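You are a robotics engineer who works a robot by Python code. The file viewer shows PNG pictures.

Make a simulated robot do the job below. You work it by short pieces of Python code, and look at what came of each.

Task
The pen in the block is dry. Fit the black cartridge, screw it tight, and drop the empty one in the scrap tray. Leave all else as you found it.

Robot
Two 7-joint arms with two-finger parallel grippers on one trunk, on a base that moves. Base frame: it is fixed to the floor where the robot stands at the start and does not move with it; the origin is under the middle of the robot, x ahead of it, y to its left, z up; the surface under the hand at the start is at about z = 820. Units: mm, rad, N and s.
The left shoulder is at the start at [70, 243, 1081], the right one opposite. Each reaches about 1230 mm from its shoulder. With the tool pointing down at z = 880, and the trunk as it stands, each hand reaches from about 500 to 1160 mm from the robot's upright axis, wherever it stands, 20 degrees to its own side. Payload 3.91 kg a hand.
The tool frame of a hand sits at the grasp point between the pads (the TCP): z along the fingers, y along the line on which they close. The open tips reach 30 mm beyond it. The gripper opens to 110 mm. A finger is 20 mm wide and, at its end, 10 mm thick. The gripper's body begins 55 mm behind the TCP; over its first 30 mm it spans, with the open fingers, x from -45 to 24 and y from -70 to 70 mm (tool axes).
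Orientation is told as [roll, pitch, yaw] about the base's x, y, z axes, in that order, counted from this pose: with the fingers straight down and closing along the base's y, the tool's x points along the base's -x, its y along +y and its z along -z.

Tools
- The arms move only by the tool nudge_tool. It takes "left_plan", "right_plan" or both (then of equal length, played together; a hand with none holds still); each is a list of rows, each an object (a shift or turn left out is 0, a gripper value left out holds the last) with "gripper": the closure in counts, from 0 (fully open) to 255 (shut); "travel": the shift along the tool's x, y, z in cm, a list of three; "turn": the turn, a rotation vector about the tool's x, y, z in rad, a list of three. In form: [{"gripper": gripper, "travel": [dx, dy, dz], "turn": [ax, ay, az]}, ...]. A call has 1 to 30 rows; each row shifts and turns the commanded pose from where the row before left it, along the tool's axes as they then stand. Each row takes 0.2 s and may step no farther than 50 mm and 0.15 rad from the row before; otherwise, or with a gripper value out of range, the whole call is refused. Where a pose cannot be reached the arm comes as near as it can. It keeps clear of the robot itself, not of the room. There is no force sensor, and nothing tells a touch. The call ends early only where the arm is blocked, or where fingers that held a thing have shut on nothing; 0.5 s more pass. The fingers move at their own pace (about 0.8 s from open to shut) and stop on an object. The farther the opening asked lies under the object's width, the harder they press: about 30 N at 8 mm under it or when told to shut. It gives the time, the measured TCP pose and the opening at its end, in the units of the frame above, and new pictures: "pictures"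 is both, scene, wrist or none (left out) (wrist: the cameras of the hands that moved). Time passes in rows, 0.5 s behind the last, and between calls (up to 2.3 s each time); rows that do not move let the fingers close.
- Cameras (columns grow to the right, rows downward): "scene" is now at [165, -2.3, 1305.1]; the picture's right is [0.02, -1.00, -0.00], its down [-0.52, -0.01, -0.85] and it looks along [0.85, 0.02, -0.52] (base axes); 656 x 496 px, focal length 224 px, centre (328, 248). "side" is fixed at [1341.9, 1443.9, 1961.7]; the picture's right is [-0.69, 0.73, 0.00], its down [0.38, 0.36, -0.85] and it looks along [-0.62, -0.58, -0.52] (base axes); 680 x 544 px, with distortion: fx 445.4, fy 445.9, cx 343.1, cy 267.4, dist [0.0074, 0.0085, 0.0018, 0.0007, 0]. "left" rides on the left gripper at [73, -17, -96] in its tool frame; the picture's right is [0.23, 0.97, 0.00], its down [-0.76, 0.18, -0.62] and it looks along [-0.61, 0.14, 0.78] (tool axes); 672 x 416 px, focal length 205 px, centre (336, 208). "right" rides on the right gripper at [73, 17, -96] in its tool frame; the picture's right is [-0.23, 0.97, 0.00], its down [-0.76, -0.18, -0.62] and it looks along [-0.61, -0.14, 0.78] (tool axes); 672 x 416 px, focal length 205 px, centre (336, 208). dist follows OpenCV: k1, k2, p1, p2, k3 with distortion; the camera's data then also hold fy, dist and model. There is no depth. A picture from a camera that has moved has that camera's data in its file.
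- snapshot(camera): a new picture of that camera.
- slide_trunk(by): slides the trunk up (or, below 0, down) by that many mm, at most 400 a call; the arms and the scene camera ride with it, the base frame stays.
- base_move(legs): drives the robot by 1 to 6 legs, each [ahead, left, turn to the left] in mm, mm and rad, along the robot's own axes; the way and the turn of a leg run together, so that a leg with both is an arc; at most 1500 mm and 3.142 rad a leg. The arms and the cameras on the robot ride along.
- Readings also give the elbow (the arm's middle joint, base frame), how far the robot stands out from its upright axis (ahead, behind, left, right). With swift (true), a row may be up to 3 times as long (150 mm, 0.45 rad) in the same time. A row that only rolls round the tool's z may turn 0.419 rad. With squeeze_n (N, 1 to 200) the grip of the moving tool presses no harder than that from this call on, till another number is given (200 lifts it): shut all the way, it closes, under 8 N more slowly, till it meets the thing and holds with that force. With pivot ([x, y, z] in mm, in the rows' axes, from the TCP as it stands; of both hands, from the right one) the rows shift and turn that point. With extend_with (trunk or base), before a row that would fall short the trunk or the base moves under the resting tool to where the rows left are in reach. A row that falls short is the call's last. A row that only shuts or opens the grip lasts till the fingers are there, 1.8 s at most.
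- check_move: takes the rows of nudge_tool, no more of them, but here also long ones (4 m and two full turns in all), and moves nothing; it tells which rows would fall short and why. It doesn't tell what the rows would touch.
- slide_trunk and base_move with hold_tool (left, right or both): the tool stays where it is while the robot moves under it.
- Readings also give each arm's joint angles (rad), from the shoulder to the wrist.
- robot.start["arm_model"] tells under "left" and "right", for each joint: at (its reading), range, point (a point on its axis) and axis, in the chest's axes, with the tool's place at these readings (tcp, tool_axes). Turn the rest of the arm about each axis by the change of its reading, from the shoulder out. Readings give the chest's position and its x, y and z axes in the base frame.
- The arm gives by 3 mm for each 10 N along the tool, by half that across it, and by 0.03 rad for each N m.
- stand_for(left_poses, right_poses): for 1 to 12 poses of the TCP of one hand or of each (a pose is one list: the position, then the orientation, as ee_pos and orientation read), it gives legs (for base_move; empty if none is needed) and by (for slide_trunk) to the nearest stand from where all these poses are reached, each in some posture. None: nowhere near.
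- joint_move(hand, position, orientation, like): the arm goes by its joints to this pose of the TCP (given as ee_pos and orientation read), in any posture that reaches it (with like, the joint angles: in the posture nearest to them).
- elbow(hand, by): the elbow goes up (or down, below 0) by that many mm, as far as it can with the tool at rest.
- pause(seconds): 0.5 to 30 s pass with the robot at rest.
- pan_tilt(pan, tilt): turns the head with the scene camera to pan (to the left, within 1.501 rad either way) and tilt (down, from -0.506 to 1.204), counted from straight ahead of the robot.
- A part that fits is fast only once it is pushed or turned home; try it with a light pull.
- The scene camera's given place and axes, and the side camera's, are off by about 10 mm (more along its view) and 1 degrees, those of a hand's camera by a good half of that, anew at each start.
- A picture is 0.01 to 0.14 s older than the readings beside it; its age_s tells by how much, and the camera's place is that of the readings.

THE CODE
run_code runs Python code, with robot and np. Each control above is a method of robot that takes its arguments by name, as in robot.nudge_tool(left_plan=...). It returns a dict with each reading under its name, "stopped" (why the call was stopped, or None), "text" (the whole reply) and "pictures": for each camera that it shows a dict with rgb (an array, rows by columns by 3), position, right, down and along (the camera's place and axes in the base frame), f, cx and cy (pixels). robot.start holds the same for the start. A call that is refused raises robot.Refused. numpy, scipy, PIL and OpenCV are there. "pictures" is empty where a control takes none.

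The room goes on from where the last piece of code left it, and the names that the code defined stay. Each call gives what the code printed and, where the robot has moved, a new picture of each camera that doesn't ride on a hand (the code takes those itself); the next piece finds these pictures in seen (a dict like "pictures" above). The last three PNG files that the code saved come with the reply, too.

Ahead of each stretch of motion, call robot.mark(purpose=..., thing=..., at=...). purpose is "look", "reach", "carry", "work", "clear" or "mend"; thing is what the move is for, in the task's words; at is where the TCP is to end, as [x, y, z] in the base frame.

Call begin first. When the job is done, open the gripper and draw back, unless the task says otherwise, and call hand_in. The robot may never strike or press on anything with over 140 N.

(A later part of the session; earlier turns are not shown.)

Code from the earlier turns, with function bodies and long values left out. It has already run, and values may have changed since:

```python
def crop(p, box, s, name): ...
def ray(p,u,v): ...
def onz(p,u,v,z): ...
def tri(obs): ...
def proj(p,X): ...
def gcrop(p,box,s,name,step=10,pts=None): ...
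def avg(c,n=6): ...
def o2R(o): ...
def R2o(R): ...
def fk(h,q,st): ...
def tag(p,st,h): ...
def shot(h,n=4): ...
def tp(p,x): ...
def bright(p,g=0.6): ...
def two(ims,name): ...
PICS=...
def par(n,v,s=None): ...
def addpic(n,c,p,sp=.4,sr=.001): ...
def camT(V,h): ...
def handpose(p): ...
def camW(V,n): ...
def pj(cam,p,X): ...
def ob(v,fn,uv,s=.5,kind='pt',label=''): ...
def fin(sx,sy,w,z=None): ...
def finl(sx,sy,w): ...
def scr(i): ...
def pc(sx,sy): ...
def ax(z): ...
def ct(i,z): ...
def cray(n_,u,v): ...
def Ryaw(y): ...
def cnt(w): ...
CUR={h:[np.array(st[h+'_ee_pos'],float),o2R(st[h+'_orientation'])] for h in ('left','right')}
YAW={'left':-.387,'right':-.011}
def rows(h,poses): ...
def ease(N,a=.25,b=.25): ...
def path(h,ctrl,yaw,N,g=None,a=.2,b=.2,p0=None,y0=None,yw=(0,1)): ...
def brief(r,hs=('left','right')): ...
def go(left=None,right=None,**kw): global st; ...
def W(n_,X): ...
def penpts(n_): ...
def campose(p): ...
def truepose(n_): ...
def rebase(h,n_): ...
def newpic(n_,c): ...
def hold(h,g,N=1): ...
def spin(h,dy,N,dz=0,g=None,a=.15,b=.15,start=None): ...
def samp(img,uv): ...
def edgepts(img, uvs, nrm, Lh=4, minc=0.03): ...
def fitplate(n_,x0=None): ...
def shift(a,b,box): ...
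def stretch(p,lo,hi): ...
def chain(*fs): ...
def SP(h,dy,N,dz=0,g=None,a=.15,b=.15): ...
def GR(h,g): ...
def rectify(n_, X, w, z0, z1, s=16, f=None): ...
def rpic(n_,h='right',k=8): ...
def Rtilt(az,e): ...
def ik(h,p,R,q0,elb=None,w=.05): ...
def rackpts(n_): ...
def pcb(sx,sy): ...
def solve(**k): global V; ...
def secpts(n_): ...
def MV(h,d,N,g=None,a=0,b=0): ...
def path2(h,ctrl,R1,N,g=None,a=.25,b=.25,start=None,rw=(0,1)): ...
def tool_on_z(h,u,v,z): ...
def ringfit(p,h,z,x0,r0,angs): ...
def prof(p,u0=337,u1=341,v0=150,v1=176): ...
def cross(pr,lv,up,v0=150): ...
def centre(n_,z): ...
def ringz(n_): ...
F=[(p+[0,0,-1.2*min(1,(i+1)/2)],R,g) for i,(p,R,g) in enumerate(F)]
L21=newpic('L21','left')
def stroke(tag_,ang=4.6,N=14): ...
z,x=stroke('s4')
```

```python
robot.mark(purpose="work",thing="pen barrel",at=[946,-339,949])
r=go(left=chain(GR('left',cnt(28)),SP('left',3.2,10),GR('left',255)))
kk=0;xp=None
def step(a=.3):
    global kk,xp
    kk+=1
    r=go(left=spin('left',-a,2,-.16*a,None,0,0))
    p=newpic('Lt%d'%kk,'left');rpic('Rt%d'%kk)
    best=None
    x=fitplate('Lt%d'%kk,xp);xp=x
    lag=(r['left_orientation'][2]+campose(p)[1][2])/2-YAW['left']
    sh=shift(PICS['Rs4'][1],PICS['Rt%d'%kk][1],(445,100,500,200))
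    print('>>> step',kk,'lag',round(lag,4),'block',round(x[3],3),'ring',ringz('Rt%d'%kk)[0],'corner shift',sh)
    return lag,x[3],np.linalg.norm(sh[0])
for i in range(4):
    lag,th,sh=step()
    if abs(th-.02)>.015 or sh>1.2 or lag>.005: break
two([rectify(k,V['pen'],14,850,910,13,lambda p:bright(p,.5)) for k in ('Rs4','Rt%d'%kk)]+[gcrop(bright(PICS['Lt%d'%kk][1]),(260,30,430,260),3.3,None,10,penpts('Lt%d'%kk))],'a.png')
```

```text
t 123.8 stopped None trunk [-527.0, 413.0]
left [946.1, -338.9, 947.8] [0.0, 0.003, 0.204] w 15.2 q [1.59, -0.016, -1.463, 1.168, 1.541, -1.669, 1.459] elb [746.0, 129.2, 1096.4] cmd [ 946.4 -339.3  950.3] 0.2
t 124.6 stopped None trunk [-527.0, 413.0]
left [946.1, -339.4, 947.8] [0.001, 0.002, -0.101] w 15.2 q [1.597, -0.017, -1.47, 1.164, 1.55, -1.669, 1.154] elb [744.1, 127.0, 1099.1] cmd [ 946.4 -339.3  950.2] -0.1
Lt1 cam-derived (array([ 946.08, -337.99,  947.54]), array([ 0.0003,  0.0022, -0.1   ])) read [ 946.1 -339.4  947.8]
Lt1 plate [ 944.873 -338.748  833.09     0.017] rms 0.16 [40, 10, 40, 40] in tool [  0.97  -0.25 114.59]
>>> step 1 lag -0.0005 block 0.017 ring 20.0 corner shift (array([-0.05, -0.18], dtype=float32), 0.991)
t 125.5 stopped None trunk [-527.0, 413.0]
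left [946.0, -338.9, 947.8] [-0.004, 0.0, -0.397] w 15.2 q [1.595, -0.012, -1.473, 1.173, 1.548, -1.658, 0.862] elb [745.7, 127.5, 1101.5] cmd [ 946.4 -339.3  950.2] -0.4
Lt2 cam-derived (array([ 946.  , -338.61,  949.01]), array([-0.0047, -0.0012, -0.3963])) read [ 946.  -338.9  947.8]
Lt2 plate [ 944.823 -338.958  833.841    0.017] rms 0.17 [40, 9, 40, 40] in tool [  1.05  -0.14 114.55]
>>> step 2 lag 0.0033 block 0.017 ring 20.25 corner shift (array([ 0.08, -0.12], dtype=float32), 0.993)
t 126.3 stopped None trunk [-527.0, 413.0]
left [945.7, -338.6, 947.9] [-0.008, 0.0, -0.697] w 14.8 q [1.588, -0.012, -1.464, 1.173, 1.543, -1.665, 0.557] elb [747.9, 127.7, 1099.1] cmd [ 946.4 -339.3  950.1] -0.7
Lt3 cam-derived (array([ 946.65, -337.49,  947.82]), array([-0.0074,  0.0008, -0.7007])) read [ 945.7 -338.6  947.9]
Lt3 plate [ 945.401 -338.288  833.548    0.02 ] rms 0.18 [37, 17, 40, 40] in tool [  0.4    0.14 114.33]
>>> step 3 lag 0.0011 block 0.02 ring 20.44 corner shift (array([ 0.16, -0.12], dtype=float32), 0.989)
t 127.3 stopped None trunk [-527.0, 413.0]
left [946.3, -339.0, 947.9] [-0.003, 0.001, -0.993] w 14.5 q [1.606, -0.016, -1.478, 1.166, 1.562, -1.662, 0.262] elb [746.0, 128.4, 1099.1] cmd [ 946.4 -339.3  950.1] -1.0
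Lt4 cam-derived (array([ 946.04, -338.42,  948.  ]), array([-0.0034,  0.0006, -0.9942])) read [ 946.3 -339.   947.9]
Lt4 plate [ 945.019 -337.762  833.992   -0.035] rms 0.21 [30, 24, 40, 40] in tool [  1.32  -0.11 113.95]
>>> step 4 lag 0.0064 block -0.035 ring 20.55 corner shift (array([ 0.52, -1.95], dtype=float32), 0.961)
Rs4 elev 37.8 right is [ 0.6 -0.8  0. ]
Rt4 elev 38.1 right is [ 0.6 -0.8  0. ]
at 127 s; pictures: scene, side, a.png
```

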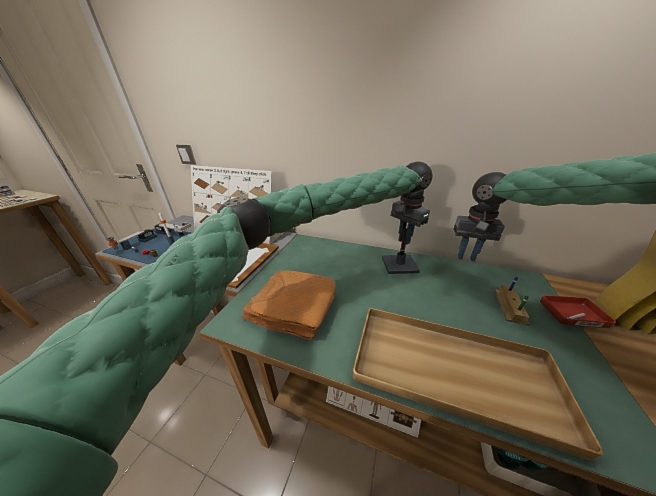

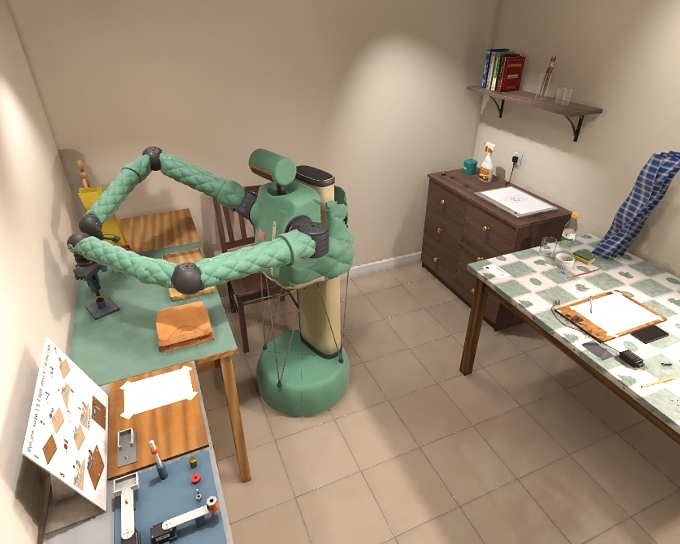

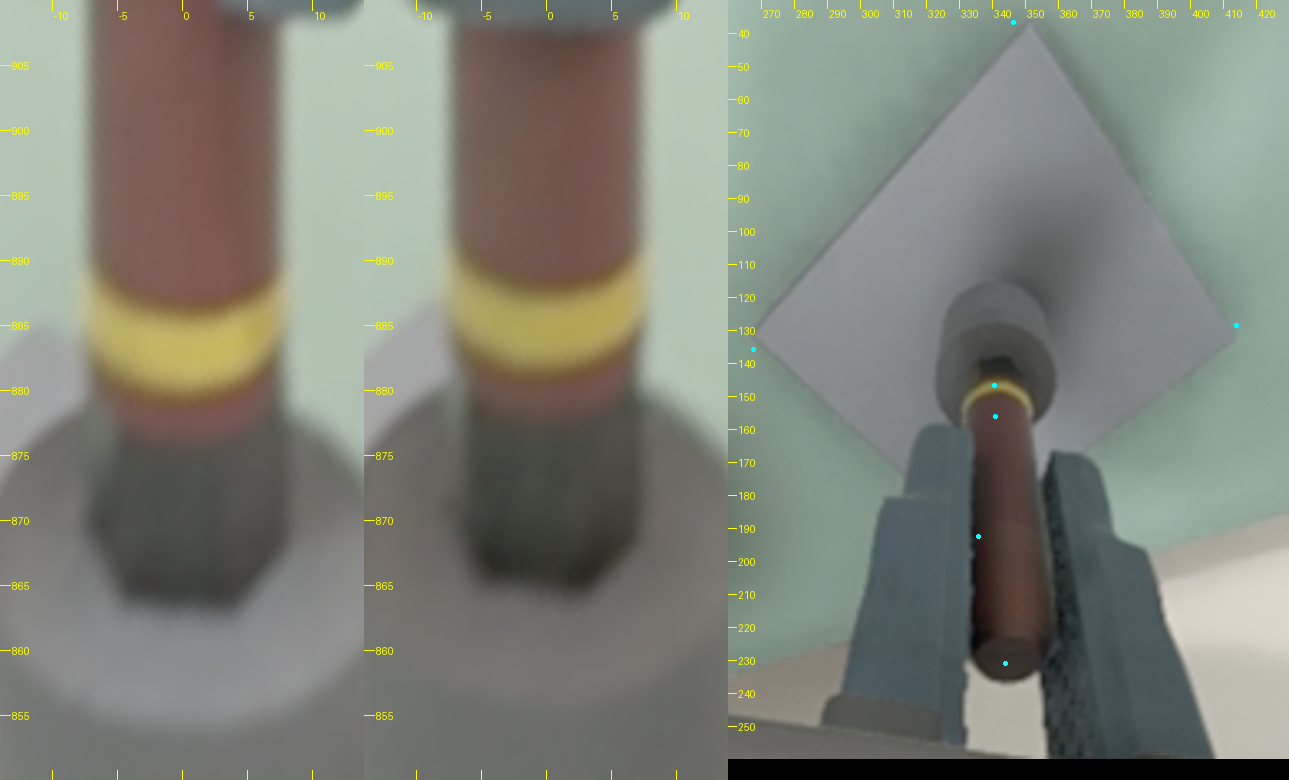

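```python
robot.mark(purpose="clear",thing="pen",at=[870,-255,1055])
r=go(left=hold('left',cnt(34)))
Rf=rpic('Rf');Lf=newpic('Lf','left');print(ringz('Rf'));fitplate('Lf',xp)
p0=CUR['left'][0];q0=CUR['right'][0]
GL=path2('left',[p0+[0,0,75],p0+[0,0,105],[870,-255,1055]],Ryaw(-.7),9,0,.35,.35,rw=(.3,1))
GRr=path2('right',[q0+[-10,0,70],[775,-535,1040]],Ryaw(-.364),9,0,.35,.35)
chk=robot.check_move(left_plan=rows('left',GL),right_plan=rows('right',GRr))['text'];print(chk)
assert chk.startswith('every')
r=go(left=GL,right=GRr)
Le=newpic('Le','left');Re=newpic('Re','right');Se=newpic('Se','scene')
two([rectify(k,V['pen'],18,850,910,13,lambda p:bright(p,.5)) for k in ('L0','Rf')]+[rectify(k,V['pen'],25,850,990,5.5) for k in ('S1','Se')],'a.png')
two([gcrop(Re,(130,60,400,260),3,None,50),gcrop(Le,(230,80,430,280),3,None,50,penpts('Le'))],'b.png')
gcrop(Se,(370,200,640,345),5,'c.png',20)
```

```text
t 127.8 stopped None trunk [-527.0, 413.0]
left [946.5, -339.2, 948.3] [-0.001, 0.004, -0.99] w 34.4 q [1.607, -0.017, -1.478, 1.162, 1.562, -1.663, 0.262] elb [745.4, 130.6, 1099.3] cmd [ 946.4 -339.3  950.1] -1.0
Lf cam-derived (array([ 946.26, -338.68,  948.27]), array([-0.003 ,  0.0024, -0.9945])) read [ 946.5 -339.2  948.3]
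(np.float64(20.39), np.float64(884.54), np.float64(864.15), np.float64(1.0), np.float64(0.05))
Lf plate [ 945.101 -337.603  834.308   -0.031] rms 0.24 [28, 31, 40, 40] in tool [  1.4   -0.24 113.96]
every row is in reach
t 130.4 stopped None trunk [-527.0, 413.0]
left [868.4, -253.8, 1054.1] [0.001, 0.0, -0.699] w 110.0 q [1.681, 0.171, -1.389, 1.501, 1.66, -1.772, 0.724] elb [747.6, 233.0, 1145.5] cmd [ 870. -255. 1055.] -0.7
right [773.3, -534.4, 1038.3] [0.005, 0.001, -0.37] w 110.0 q [-0.627, 2.035, 0.698, 1.916, 1.923, -1.454, 0.913] elb [317.6, -758.8, 1278.0] cmd [ 775. -535. 1040.] -0.364
Le cam-derived (array([ 868.75, -253.58, 1054.14]), array([-0.0008,  0.002 , -0.6986])) read [ 868.4 -253.8 1054.1]
Re cam-derived (array([ 773.49, -533.88, 1038.35]), array([ 0.005 ,  0.0037, -0.3682])) read [ 773.3 -534.4 1038.3]
L0 elev 34.4 right is [-0.86 -0.51  0.  ]
Rf elev 38.0 right is [ 0.6 -0.8  0. ]
S1 elev 28.6 right is [-0.35 -0.94  0.  ]
Se elev 28.4 right is [-0.41 -0.91  0.  ]
at 130 s; pictures: scene, side, a.png, b.png, c.png
```

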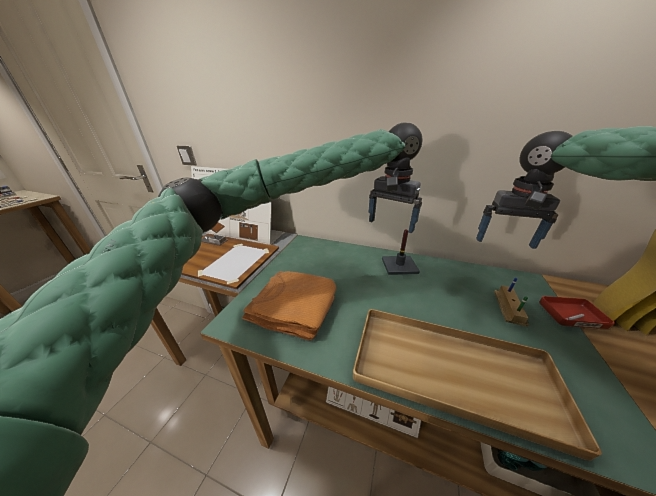

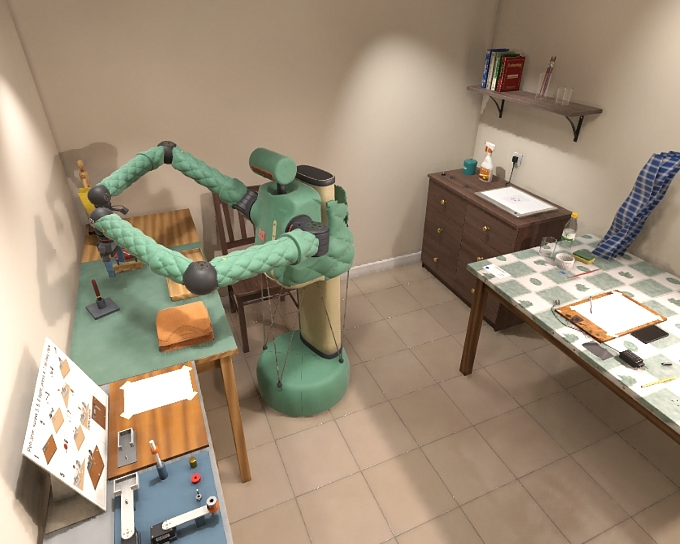

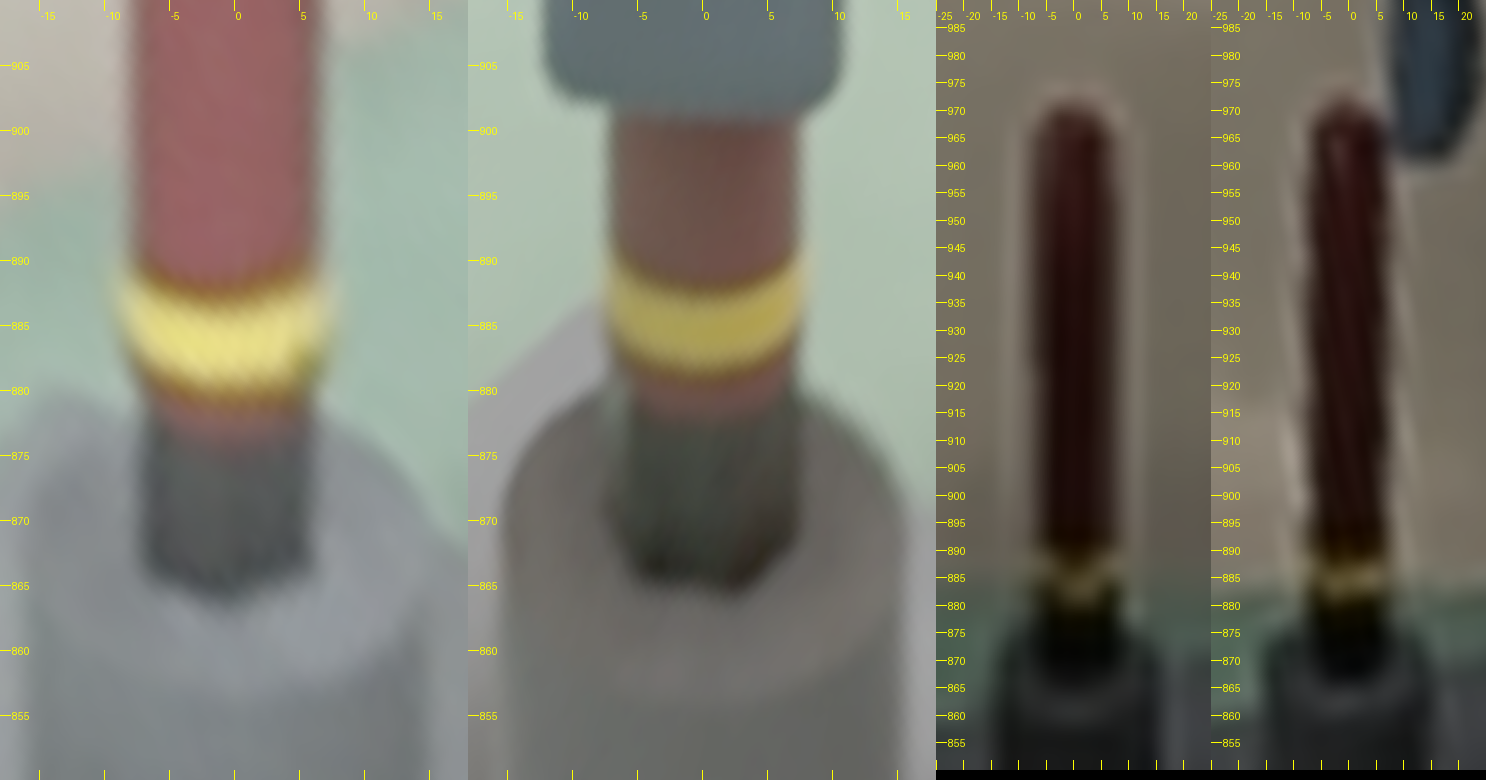

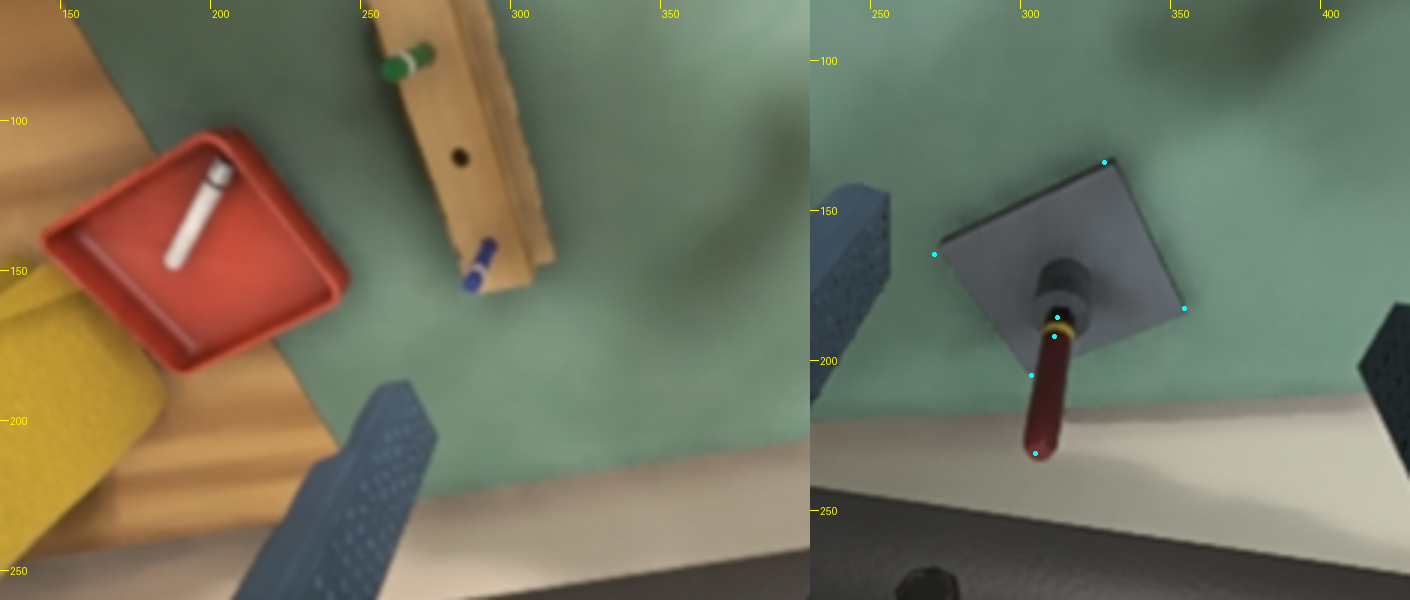

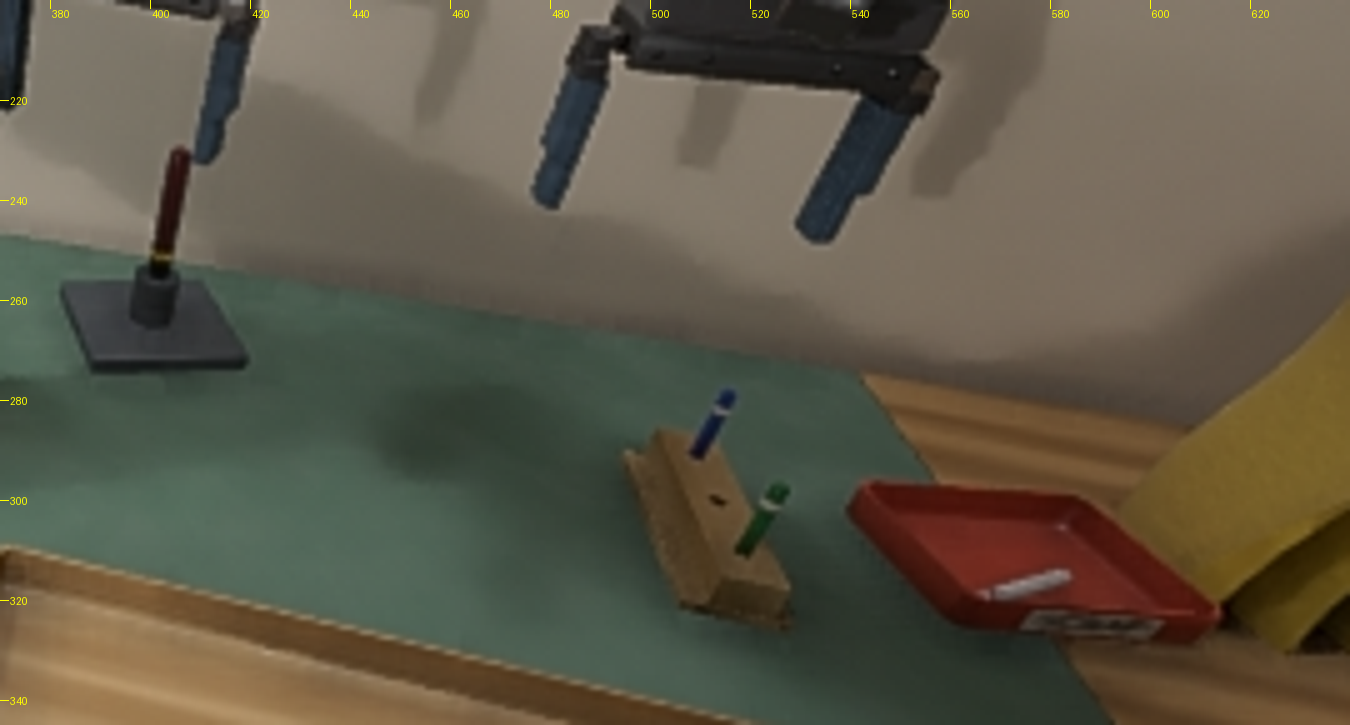

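Request:
hand_in()

```text
Handed in.
```

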